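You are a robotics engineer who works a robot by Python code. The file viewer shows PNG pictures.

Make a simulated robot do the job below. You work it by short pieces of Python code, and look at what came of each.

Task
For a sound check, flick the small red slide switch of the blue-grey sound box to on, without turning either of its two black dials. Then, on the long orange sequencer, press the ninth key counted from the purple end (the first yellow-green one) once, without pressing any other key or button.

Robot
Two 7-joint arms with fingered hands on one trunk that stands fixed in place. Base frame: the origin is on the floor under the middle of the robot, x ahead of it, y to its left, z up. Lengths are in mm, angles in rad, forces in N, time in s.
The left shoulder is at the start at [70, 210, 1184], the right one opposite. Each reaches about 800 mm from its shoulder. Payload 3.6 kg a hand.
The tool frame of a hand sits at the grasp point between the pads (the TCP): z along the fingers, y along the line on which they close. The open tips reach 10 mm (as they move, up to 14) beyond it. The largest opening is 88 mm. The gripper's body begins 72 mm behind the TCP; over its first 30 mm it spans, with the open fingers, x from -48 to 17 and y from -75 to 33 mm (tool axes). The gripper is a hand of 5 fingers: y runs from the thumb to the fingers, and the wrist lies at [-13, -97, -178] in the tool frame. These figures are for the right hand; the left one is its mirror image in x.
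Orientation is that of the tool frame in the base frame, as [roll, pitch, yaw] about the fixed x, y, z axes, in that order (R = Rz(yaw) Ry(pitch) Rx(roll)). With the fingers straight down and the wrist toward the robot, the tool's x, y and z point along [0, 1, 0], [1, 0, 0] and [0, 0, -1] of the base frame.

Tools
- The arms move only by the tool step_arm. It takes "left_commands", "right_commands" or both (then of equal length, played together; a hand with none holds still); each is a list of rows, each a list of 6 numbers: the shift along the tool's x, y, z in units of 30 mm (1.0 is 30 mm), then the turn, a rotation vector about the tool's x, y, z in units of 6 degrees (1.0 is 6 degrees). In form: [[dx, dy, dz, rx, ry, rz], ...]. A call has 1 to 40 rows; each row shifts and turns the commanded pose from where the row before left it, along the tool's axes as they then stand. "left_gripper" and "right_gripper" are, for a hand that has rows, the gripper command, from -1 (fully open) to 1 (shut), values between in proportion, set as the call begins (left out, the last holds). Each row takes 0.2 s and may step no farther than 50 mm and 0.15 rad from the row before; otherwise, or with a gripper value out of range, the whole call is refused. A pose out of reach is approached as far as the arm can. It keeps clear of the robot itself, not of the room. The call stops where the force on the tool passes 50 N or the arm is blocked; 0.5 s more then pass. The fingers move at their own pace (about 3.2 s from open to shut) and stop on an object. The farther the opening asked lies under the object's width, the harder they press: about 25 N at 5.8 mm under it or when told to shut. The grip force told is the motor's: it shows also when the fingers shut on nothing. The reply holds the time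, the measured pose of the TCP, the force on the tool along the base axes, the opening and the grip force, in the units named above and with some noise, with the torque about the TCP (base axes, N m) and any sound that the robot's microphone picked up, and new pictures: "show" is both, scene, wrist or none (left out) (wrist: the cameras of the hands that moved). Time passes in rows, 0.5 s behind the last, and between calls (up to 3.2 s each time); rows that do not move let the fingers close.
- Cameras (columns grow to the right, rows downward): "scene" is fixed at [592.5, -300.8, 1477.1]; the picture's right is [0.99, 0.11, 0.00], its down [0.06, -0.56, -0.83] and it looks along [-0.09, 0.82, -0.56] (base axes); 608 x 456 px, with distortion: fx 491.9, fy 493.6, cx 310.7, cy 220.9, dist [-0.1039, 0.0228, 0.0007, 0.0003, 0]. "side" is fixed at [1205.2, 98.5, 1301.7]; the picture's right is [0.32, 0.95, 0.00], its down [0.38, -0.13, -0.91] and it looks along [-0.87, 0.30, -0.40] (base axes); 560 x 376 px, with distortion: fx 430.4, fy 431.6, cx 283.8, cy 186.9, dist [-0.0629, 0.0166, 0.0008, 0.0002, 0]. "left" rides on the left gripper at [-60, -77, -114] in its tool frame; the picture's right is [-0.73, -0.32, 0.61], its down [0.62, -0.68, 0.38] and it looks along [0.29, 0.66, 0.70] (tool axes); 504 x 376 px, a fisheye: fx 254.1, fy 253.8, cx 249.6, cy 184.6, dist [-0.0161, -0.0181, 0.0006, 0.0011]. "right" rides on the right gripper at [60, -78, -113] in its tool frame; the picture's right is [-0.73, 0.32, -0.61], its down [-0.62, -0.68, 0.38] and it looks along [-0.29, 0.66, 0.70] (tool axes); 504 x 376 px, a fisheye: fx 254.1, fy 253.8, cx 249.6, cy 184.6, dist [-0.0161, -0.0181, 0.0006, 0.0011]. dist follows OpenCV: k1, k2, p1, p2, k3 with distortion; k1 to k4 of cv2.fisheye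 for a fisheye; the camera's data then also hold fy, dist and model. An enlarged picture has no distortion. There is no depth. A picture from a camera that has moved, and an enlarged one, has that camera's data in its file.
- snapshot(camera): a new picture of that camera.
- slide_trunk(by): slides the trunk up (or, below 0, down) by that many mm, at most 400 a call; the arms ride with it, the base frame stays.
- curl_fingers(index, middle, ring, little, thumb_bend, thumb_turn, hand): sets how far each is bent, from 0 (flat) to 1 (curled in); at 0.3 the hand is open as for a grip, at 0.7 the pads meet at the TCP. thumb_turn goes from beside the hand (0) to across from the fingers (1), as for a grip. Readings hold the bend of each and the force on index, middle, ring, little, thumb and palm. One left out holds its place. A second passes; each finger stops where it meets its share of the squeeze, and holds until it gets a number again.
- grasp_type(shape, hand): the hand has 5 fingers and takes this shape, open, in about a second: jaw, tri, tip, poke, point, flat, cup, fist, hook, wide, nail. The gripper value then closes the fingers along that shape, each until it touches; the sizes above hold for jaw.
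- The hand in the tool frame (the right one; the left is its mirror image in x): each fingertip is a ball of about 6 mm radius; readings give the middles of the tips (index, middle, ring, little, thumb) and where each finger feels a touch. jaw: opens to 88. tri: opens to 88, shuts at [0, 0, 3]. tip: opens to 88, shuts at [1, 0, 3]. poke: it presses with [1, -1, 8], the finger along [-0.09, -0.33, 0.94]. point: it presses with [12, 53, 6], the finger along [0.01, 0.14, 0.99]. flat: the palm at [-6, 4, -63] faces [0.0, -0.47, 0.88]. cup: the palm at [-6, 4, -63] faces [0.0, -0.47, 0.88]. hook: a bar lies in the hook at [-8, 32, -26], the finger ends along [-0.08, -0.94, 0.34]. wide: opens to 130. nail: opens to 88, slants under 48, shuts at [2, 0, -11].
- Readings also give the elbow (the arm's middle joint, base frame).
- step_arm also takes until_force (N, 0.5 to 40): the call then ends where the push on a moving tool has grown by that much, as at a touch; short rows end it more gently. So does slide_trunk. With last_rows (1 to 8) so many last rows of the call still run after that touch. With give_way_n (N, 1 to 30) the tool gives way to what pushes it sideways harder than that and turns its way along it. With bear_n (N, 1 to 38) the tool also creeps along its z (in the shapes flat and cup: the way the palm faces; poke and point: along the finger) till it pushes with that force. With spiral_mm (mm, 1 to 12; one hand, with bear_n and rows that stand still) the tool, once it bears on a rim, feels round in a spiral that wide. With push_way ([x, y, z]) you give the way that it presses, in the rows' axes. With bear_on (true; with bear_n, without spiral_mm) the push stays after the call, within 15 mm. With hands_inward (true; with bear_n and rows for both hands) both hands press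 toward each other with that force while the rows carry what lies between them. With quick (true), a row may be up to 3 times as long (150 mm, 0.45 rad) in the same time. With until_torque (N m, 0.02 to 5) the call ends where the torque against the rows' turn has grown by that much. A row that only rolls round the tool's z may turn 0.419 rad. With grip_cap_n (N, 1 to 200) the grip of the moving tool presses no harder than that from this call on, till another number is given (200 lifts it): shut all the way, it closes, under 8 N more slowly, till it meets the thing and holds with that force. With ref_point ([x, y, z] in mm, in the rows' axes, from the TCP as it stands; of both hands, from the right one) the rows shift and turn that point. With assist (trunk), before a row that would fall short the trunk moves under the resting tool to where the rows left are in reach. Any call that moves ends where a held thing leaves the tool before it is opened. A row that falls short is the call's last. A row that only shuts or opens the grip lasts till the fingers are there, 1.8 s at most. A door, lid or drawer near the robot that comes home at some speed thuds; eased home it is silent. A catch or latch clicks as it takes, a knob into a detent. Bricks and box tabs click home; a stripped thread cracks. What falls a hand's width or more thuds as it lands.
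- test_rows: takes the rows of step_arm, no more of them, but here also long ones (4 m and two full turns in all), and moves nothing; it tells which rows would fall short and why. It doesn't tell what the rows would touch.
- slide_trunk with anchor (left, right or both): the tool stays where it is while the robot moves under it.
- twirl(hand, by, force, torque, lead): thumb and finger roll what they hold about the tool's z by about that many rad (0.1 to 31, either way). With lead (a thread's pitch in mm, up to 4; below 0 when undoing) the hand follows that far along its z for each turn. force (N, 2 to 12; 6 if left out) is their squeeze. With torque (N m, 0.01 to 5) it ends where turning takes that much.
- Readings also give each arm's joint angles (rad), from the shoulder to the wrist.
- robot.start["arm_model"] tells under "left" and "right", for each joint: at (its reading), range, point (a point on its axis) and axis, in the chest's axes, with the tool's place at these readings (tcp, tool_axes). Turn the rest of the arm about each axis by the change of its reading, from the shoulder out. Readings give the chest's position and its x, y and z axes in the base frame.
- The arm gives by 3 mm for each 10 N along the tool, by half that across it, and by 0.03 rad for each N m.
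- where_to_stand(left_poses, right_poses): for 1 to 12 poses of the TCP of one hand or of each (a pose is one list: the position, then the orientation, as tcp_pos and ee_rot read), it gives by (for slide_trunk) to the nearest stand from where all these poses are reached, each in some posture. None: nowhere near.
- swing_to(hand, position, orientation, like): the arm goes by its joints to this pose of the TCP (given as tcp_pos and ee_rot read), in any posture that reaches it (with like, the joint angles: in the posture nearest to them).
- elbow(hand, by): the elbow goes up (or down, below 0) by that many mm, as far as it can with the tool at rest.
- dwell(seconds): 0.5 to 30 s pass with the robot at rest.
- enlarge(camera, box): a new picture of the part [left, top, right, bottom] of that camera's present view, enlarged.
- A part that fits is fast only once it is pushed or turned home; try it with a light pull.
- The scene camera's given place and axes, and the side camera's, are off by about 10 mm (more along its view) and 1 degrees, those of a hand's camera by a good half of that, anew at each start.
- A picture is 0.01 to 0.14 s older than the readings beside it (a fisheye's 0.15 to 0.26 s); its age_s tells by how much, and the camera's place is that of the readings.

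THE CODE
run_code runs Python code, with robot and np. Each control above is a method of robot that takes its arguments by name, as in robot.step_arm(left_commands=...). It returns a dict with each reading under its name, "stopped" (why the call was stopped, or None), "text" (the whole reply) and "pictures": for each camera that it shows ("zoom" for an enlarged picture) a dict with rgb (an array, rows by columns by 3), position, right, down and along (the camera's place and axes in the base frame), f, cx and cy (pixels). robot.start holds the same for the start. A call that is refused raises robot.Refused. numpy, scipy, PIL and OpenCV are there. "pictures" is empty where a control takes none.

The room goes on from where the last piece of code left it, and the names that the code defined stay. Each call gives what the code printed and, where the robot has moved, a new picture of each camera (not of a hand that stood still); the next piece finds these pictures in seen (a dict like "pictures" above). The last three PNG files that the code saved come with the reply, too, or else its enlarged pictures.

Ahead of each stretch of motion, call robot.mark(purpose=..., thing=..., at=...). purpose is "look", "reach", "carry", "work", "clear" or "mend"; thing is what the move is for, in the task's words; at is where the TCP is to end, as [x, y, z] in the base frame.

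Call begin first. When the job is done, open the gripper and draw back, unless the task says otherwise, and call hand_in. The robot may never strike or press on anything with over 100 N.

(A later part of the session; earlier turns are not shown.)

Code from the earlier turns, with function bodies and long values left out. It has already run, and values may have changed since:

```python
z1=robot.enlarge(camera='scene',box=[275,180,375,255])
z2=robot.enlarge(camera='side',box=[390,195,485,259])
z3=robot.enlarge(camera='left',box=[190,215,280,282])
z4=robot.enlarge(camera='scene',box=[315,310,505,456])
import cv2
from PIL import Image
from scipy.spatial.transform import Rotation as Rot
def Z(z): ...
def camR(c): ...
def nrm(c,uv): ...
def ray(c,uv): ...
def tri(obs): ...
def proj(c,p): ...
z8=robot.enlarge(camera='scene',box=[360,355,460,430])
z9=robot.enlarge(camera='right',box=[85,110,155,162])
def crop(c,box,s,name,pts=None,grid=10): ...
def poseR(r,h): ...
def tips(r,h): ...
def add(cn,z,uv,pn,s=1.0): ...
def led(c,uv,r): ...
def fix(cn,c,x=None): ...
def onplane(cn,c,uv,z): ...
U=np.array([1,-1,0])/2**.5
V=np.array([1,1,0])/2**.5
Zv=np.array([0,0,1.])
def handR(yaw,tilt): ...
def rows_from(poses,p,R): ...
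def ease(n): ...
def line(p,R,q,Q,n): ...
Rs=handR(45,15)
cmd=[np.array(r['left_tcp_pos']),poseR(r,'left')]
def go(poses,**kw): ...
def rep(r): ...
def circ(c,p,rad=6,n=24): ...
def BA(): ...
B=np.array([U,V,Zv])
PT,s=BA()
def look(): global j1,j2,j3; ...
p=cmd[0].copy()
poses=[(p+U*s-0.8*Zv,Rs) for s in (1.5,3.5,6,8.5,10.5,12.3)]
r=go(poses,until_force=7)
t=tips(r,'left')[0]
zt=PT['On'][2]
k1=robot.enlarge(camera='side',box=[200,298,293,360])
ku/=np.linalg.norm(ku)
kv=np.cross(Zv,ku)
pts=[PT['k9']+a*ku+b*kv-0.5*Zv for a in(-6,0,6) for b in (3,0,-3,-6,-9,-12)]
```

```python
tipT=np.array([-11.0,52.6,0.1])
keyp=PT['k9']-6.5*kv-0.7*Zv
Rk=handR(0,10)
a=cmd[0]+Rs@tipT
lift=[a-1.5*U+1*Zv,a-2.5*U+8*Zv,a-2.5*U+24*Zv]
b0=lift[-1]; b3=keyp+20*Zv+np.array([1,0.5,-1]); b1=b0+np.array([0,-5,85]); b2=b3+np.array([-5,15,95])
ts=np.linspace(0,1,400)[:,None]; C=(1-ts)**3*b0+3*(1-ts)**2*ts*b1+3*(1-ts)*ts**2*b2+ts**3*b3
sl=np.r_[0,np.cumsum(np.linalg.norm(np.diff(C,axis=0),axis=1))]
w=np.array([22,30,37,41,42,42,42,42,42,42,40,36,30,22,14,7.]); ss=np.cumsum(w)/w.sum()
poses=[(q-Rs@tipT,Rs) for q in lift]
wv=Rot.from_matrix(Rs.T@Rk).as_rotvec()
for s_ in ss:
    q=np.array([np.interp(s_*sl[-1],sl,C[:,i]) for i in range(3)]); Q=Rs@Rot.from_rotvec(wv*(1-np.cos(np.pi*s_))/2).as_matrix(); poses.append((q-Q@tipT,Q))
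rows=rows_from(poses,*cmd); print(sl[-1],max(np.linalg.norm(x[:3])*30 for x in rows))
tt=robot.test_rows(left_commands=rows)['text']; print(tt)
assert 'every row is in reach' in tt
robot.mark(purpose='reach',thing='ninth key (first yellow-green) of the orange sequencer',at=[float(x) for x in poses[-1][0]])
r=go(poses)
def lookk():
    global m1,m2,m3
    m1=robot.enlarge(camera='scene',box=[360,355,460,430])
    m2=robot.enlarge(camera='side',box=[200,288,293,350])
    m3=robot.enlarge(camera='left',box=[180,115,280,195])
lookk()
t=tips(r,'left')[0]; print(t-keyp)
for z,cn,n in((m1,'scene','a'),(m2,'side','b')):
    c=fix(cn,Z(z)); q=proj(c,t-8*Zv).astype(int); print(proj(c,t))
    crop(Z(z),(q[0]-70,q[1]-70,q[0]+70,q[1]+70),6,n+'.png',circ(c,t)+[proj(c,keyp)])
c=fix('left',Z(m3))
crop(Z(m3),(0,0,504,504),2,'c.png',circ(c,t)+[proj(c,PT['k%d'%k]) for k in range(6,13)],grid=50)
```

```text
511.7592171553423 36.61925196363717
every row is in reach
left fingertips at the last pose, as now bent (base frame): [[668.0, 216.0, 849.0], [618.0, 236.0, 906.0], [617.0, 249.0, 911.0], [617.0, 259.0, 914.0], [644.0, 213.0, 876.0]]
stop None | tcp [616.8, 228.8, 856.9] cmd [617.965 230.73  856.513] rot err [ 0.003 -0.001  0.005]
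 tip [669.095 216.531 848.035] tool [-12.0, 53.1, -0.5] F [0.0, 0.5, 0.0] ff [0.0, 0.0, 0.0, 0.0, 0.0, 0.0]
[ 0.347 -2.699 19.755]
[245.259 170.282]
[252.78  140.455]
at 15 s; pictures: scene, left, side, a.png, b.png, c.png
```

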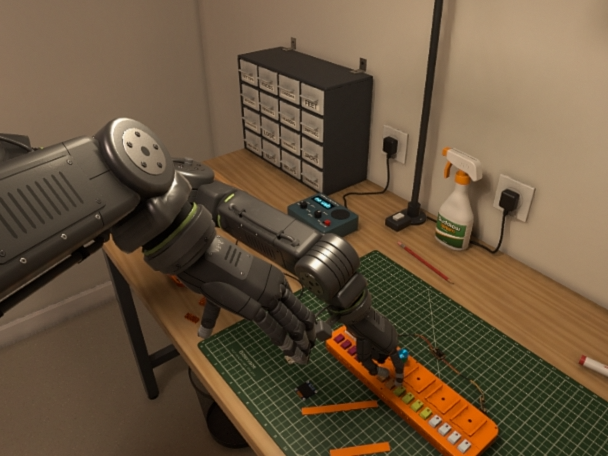

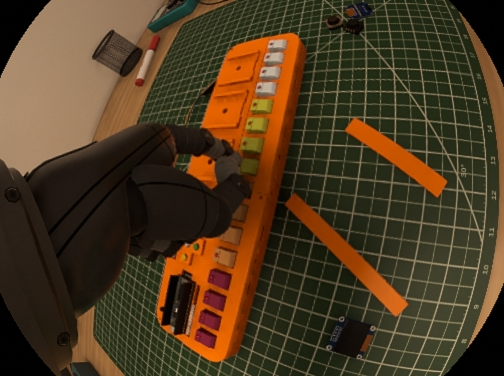

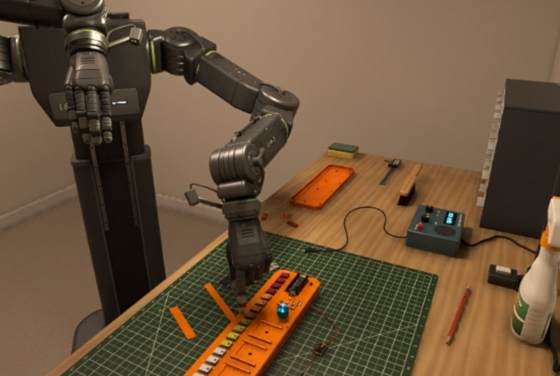

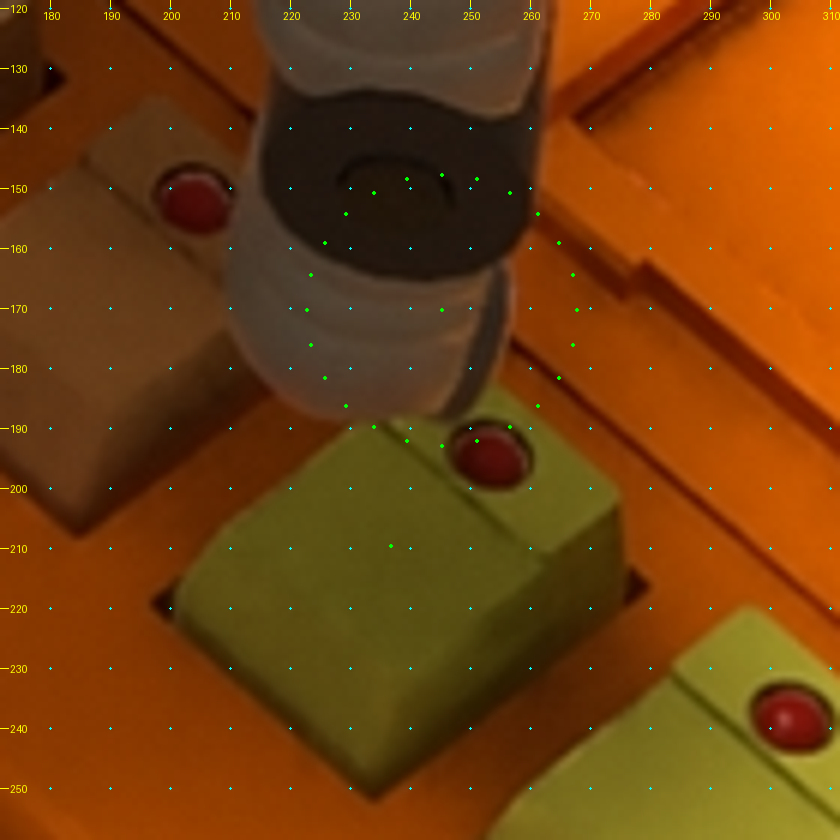

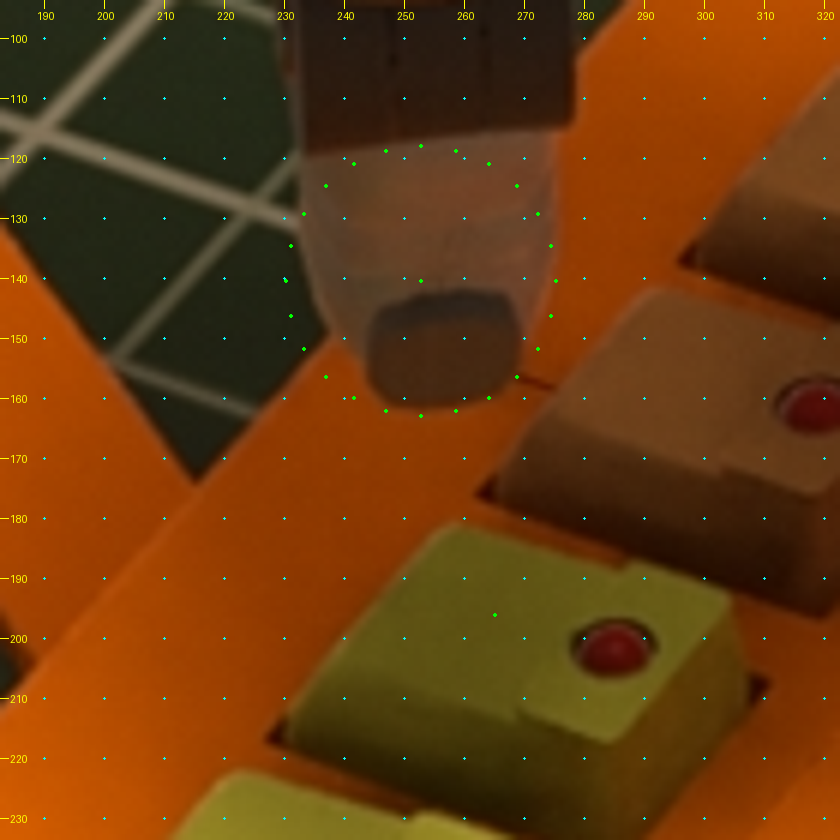

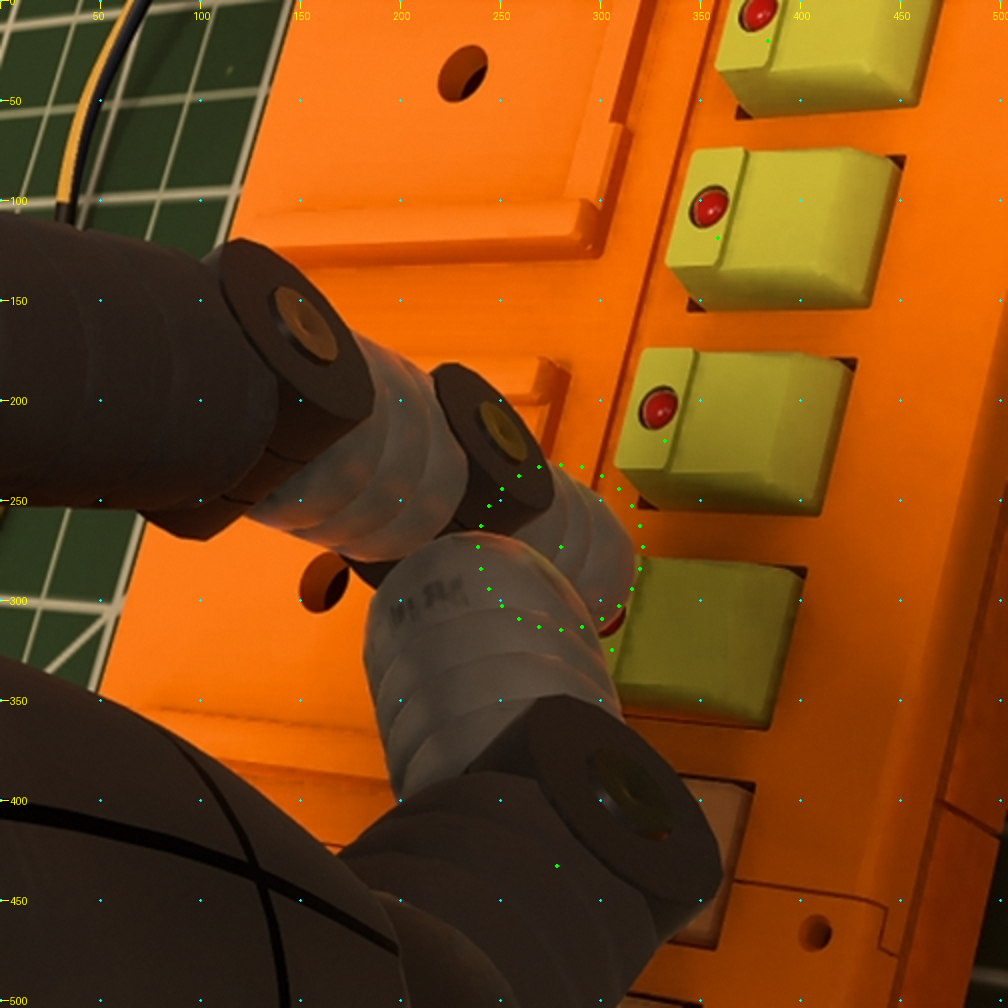

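```python
tv=tri([(fix('scene',Z(m1)),(232,166)),(fix('side',Z(m2)),(254,137))]); rel=tv[0]-keyp; print(tv,rel)
assert np.linalg.norm(rel[:2])<6 and 17<rel[2]<23
d=np.array([0,0,9.5])-rel
r=go(line(*cmd,cmd[0]+d,Rk,4))
m1o,m2o,m3o=m1,m2,m3
lookk()
def track(za,zb,uv,box):
    A=np.array(Z(za)['rgb']).astype(np.float32);Bb=np.array(Z(zb)['rgb']).astype(np.float32)
    T=A[box[1]:box[3],box[0]:box[2]]; x0,y0=box[0]-40,box[1]-30
    M=cv2.matchTemplate(Bb[y0:box[3]+70,x0:box[2]+40],T,cv2.TM_CCOEFF_NORMED); _,mx,_,l=cv2.minMaxLoc(M)
    return np.array(uv)+[l[0]+x0-box[0],l[1]+y0-box[1]],mx
qa,ca=track(m1o,m1,(232,166),(218,125,255,182)); qb,cb=track(m2o,m2,(254,137),(240,105,270,156))
tv=tri([(fix('scene',Z(m1)),qa),(fix('side',Z(m2)),qb)]); rel=tv[0]-keyp; print(qa,ca,qb,cb,tv,rel)
if min(ca,cb)>0.75 and np.linalg.norm(rel[:2])<2 and 7.5<rel[2]<12:
    p=cmd[0].copy(); c_=np.r_[-rel[:2]*0.7,0]
    robot.mark(purpose='work',thing='ninth key (first yellow-green) of the orange sequencer',at=[float(x) for x in np.array(r['left_tcp_pos'])+c_-(rel[2]-4)*Zv])
    n=int(round(rel[2]-6+6))
    m1p,m2p,m3p=m1,m2,m3
    r=go([(p+c_*min(1,(i+1)/2)-(i+1)*Zv,Rk) for i in range(n)],until_force=3.5)
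    print(r['text'][:800])
    lookk()
for z,cn,n in((m1,'scene','a'),(m2,'side','b')):
    c=fix(cn,Z(z)); q=proj(c,keyp+3*Zv).astype(int)
    crop(Z(z),(q[0]-70,q[1]-70,q[0]+70,q[1]+70),6,n+'.png',circ(c,keyp+6*Zv)+[proj(c,keyp)])
crop(Z(m3),(0,0,504,504),2,'c.png',grid=50)
```

```text
(array([665.923, 217.896, 846.863]), [0.5, 0.5]) [-2.825 -1.333 18.583]
stop None | tcp [618.7, 228.3, 848.1] cmd [620.79  232.063 847.43 ] rot err [ 0.003 -0.001  0.003]
 tip [671.019 216.136 839.235] tool [-12.0, 53.1, -0.5] F [0.0, -0.2, 0.0] ff [0.0, 0.0, 0.0, 0.0, 0.0, 0.1]
[238 185] 0.9872700572013855 [259 166] 0.9802916646003723 (array([668.236, 218.383, 838.795]), [0.5, 0.5]) [-0.512 -0.846 10.514]
stop stopped in row 10 (left hand): the force on the tool changed by as much as was asked; the commanded pose now lies on the row's line, as far along as the tool got | tcp [620.0, 230.5, 842.7] cmd [620.79  232.063 847.43 ] rot err [-0.006 -0.002  0.003]
 tip [671.939 219.429 833.989] tool [-10.9, 52.7, -0.1] F [-0.3, -1.3, 0.1] ff [1.1, 0.0, 0.1, 0.1, 0.0, 0.0]
 >> left_touch: [[-8.8, 57.8, 3.4], -, -, -, -]
 >> heard: click
time: 18.1
left_tcp_pos: [620.0, 230.5, 842.7]
left_ee_rot: [-2.973, 0.003, 1.568]
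left_contact_force: [-0.3, -1.3, 0.1]
left_wrist_torque: [0.0, -0.05, -0.06]
left_grip_width: 80.7
left_gripper_force: 0.1
left_shape: point
left_bend: [0.29, 1.0, 1.0, 1.0, 0.98, 0.87]
left_finger forces: [1.1, 0.0, 0.1, 0.1, 0.0, 0.0]
left_fingertips: [[-10.9, 52.7, -0.1], [8.3, -6.0, -47.6], [21.3, -7.9, -52.8], [31.3, -9.2, -56.6], [-15.4, 25.0, -23.5]]
left_touch: [[-8.8, 57.8, 3.4], -, -, -, -]
left_joint angles: [1.044, 0.684, -1.192, 1.346, 0.887, -1.117, 0.668]
left_elbow: [296.9, 382.5, 1063.5]
right_tcp_pos: [496.3, 44.8, 1115.5]
right_ee_rot: [-3.141, 0.003, 1.571]
right_contact_force: [-0.4, -0.8, 0.1]
right_wrist_torque: [-0.02, -0.05, -0.01]
right_grip_width: 87.6
right_gripper_force: 0.0
righ
at 18 s; pictures: scene, left, side, a.png, b.png, c.png
```

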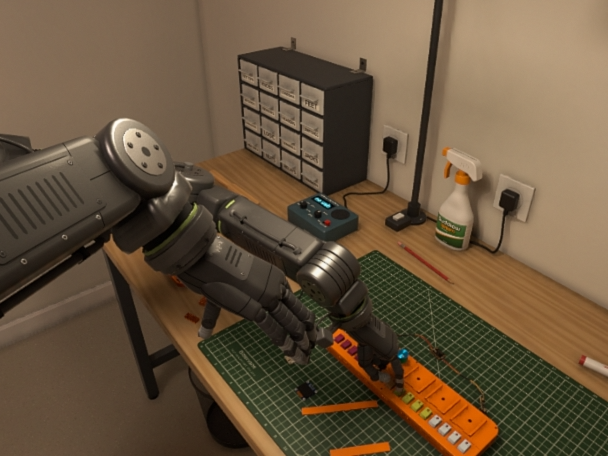

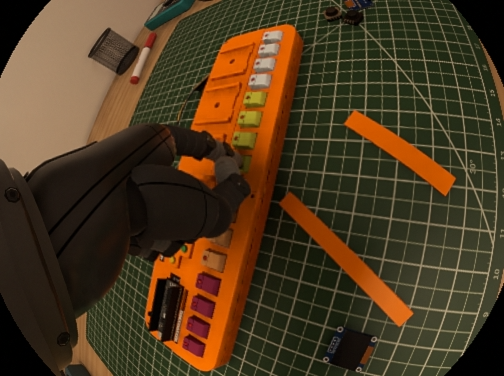

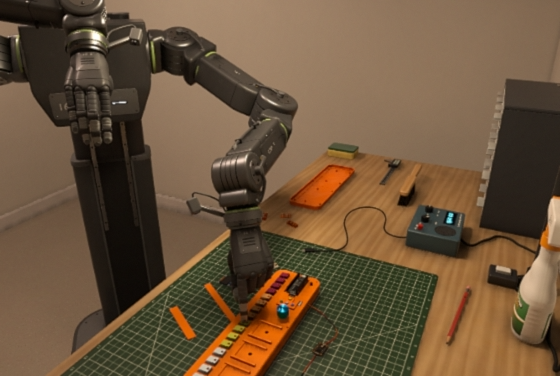

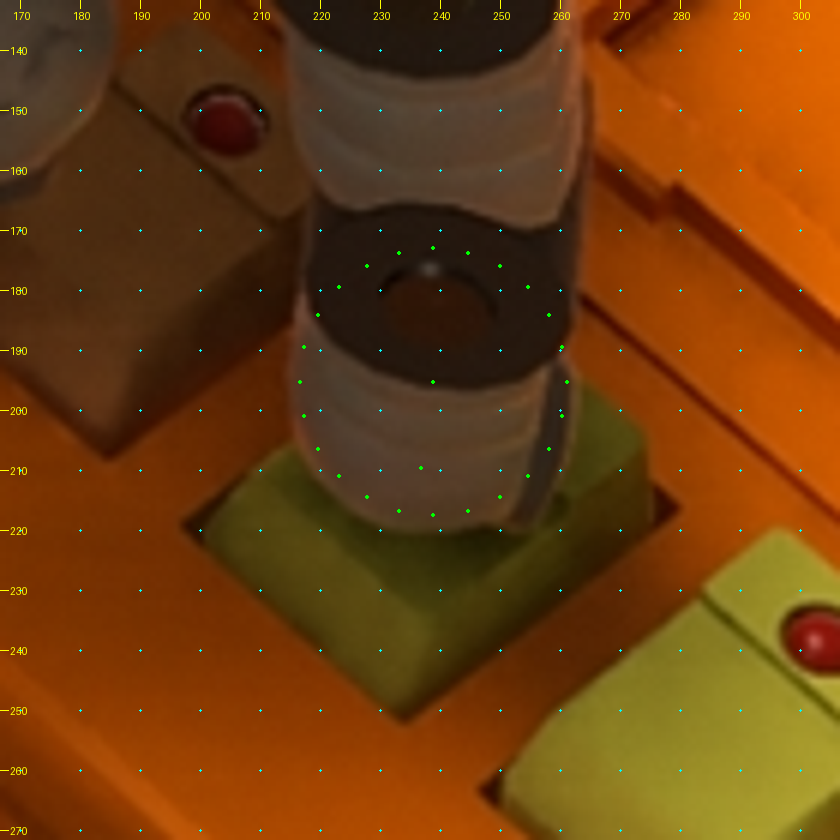

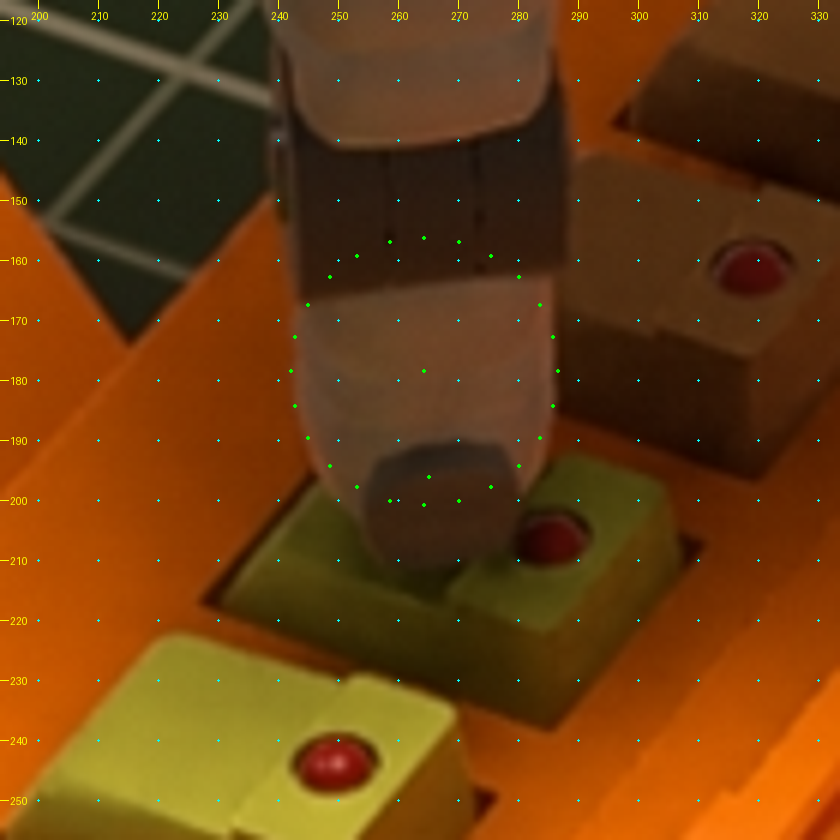

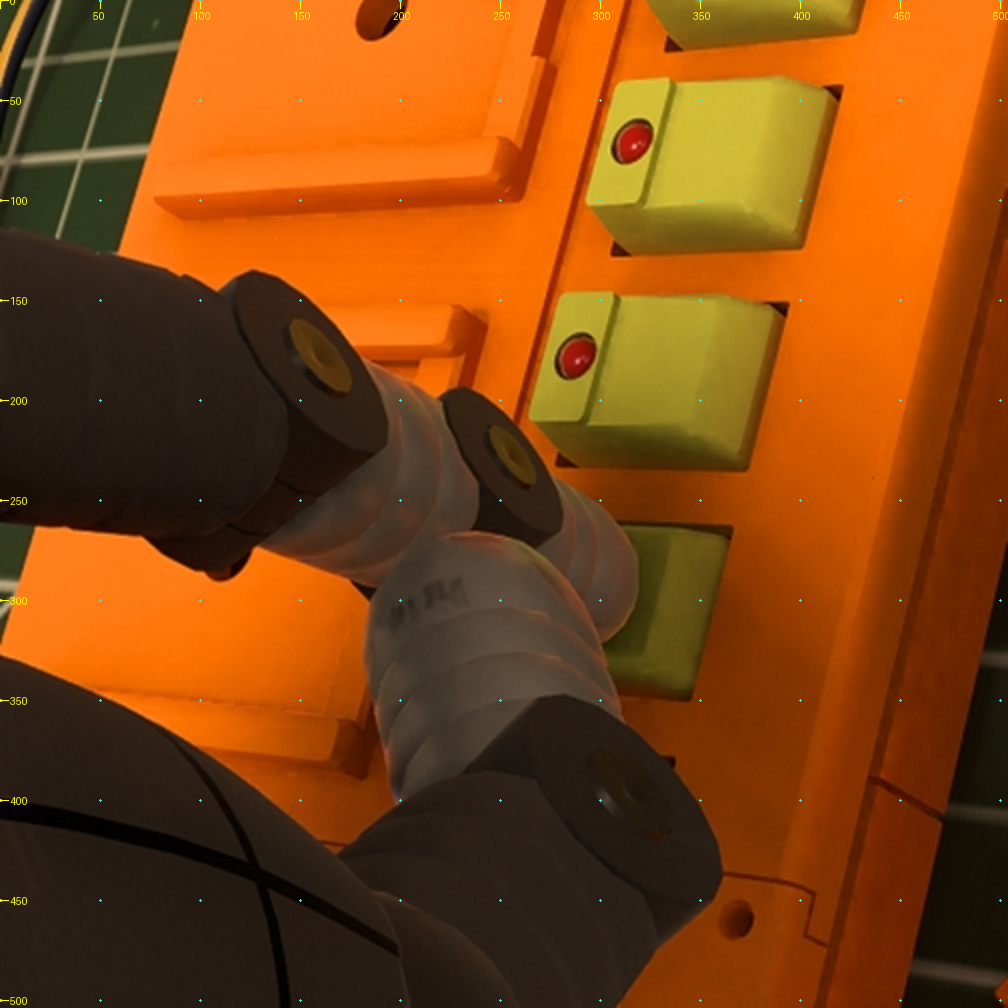

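```python
cmd[0]=np.array(r['left_tcp_pos']); p=cmd[0].copy()
off=[(0,0,6),(0,0,20),(-2,2,44),(-10,8,76),(-26,20,110),(-50,40,140),(-78,62,166),(-104,84,186),(-124,100,200),(-135,109,208),(-139,112,210)]
poses=[(p+np.array(o,float),Rk) for o in off]
tt=robot.test_rows(left_commands=rows_from(poses,*cmd))['text']; print(tt)
assert 'every row is in reach' in tt
robot.mark(purpose='clear',thing='ninth key (first yellow-green) of the orange sequencer',at=[float(x) for x in poses[-1][0]])
r=go(poses)
r=robot.grasp_type(shape='jaw',hand='left'); print(r['text'][:420])
e1=robot.enlarge(camera='scene',box=[275,180,375,255])
e2=robot.enlarge(camera='side',box=[390,195,485,259])
e3=robot.enlarge(camera='scene',box=[315,310,505,456])
for n,a_,b_ in(('a',z1,e1),('b',z2,e2),('c',z4,e3)):
    Image.fromarray(np.hstack([Z(a_)['rgb'],Z(b_)['rgb']]).astype(np.uint8)).save(n+'.png')
```

```text
every row is in reach
left fingertips at the last pose, as now bent (base frame): [[532.0, 331.0, 1043.0], [482.0, 350.0, 1101.0], [481.0, 363.0, 1106.0], [481.0, 373.0, 1109.0], [509.0, 327.0, 1071.0]]
stop None | tcp [481.4, 341.1, 1054.4] cmd [ 481.   342.5 1052.7] rot err [-0.004 -0.004  0.002]
 tip [ 533.332  330.071 1045.596] tool [-10.9, 52.7, -0.1] F [-0.2, -0.3, 0.3] ff [0.1, 0.0, 0.0, 0.1, 0.0, 0.1]
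time: 21.6
left_tcp_pos: [481.5, 341.2, 1054.3]
left_ee_rot: [-2.969, 0.004, 1.569]
left_contact_force: [-0.3, -0.5, -0.8]
left_wrist_torque: [0.01, -0.03, 0.02]
left_grip_width: 79.8
left_gripper_force: 0.1
left_shape: jaw
left_bend: [0.3, 0.37, 0.34, 0.43, 0.33, 0.97]
left_finger forces: [0.0, 0.0, 0.1, 0.0, 0.0, 0.0]
left_fingertips: [[-5.4, 49.1, 1.4], [9.8, 42.7, 3.8], [23.4, 45.3, 2.5], [37.2, 37.9, -11.7], [-0
at 22 s; pictures: scene, left, side, a.png, b.png, c.png
```

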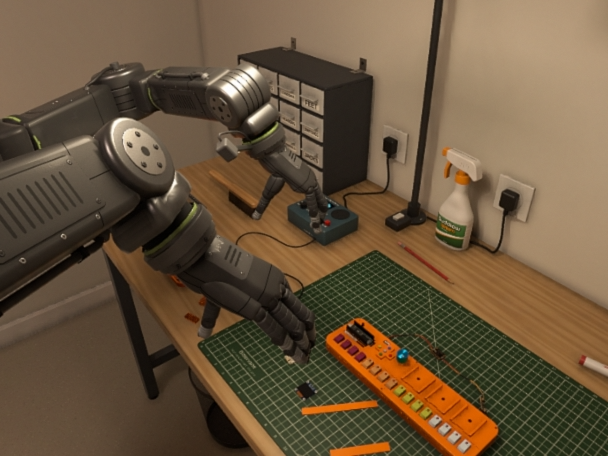

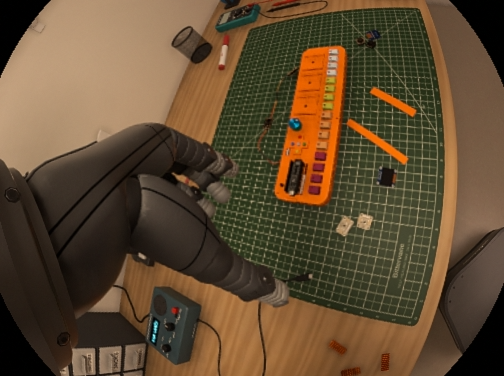

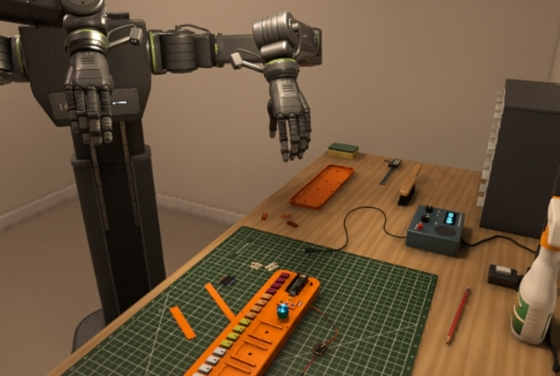

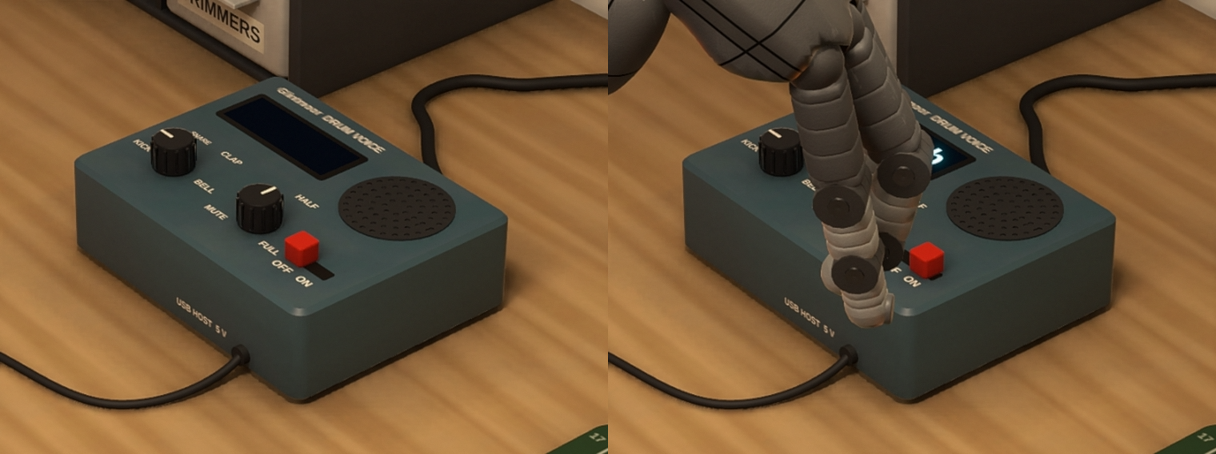

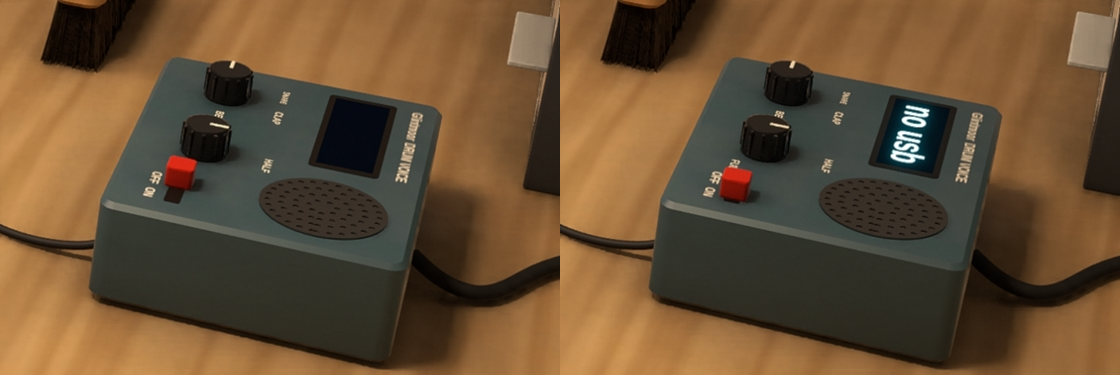

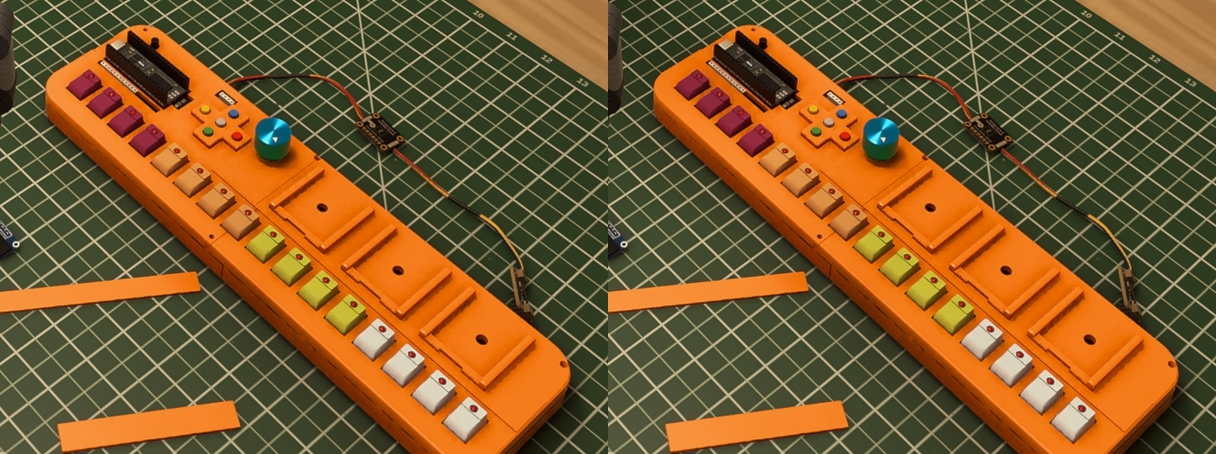

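Request:
hand_in()

```text
Handed in.
```

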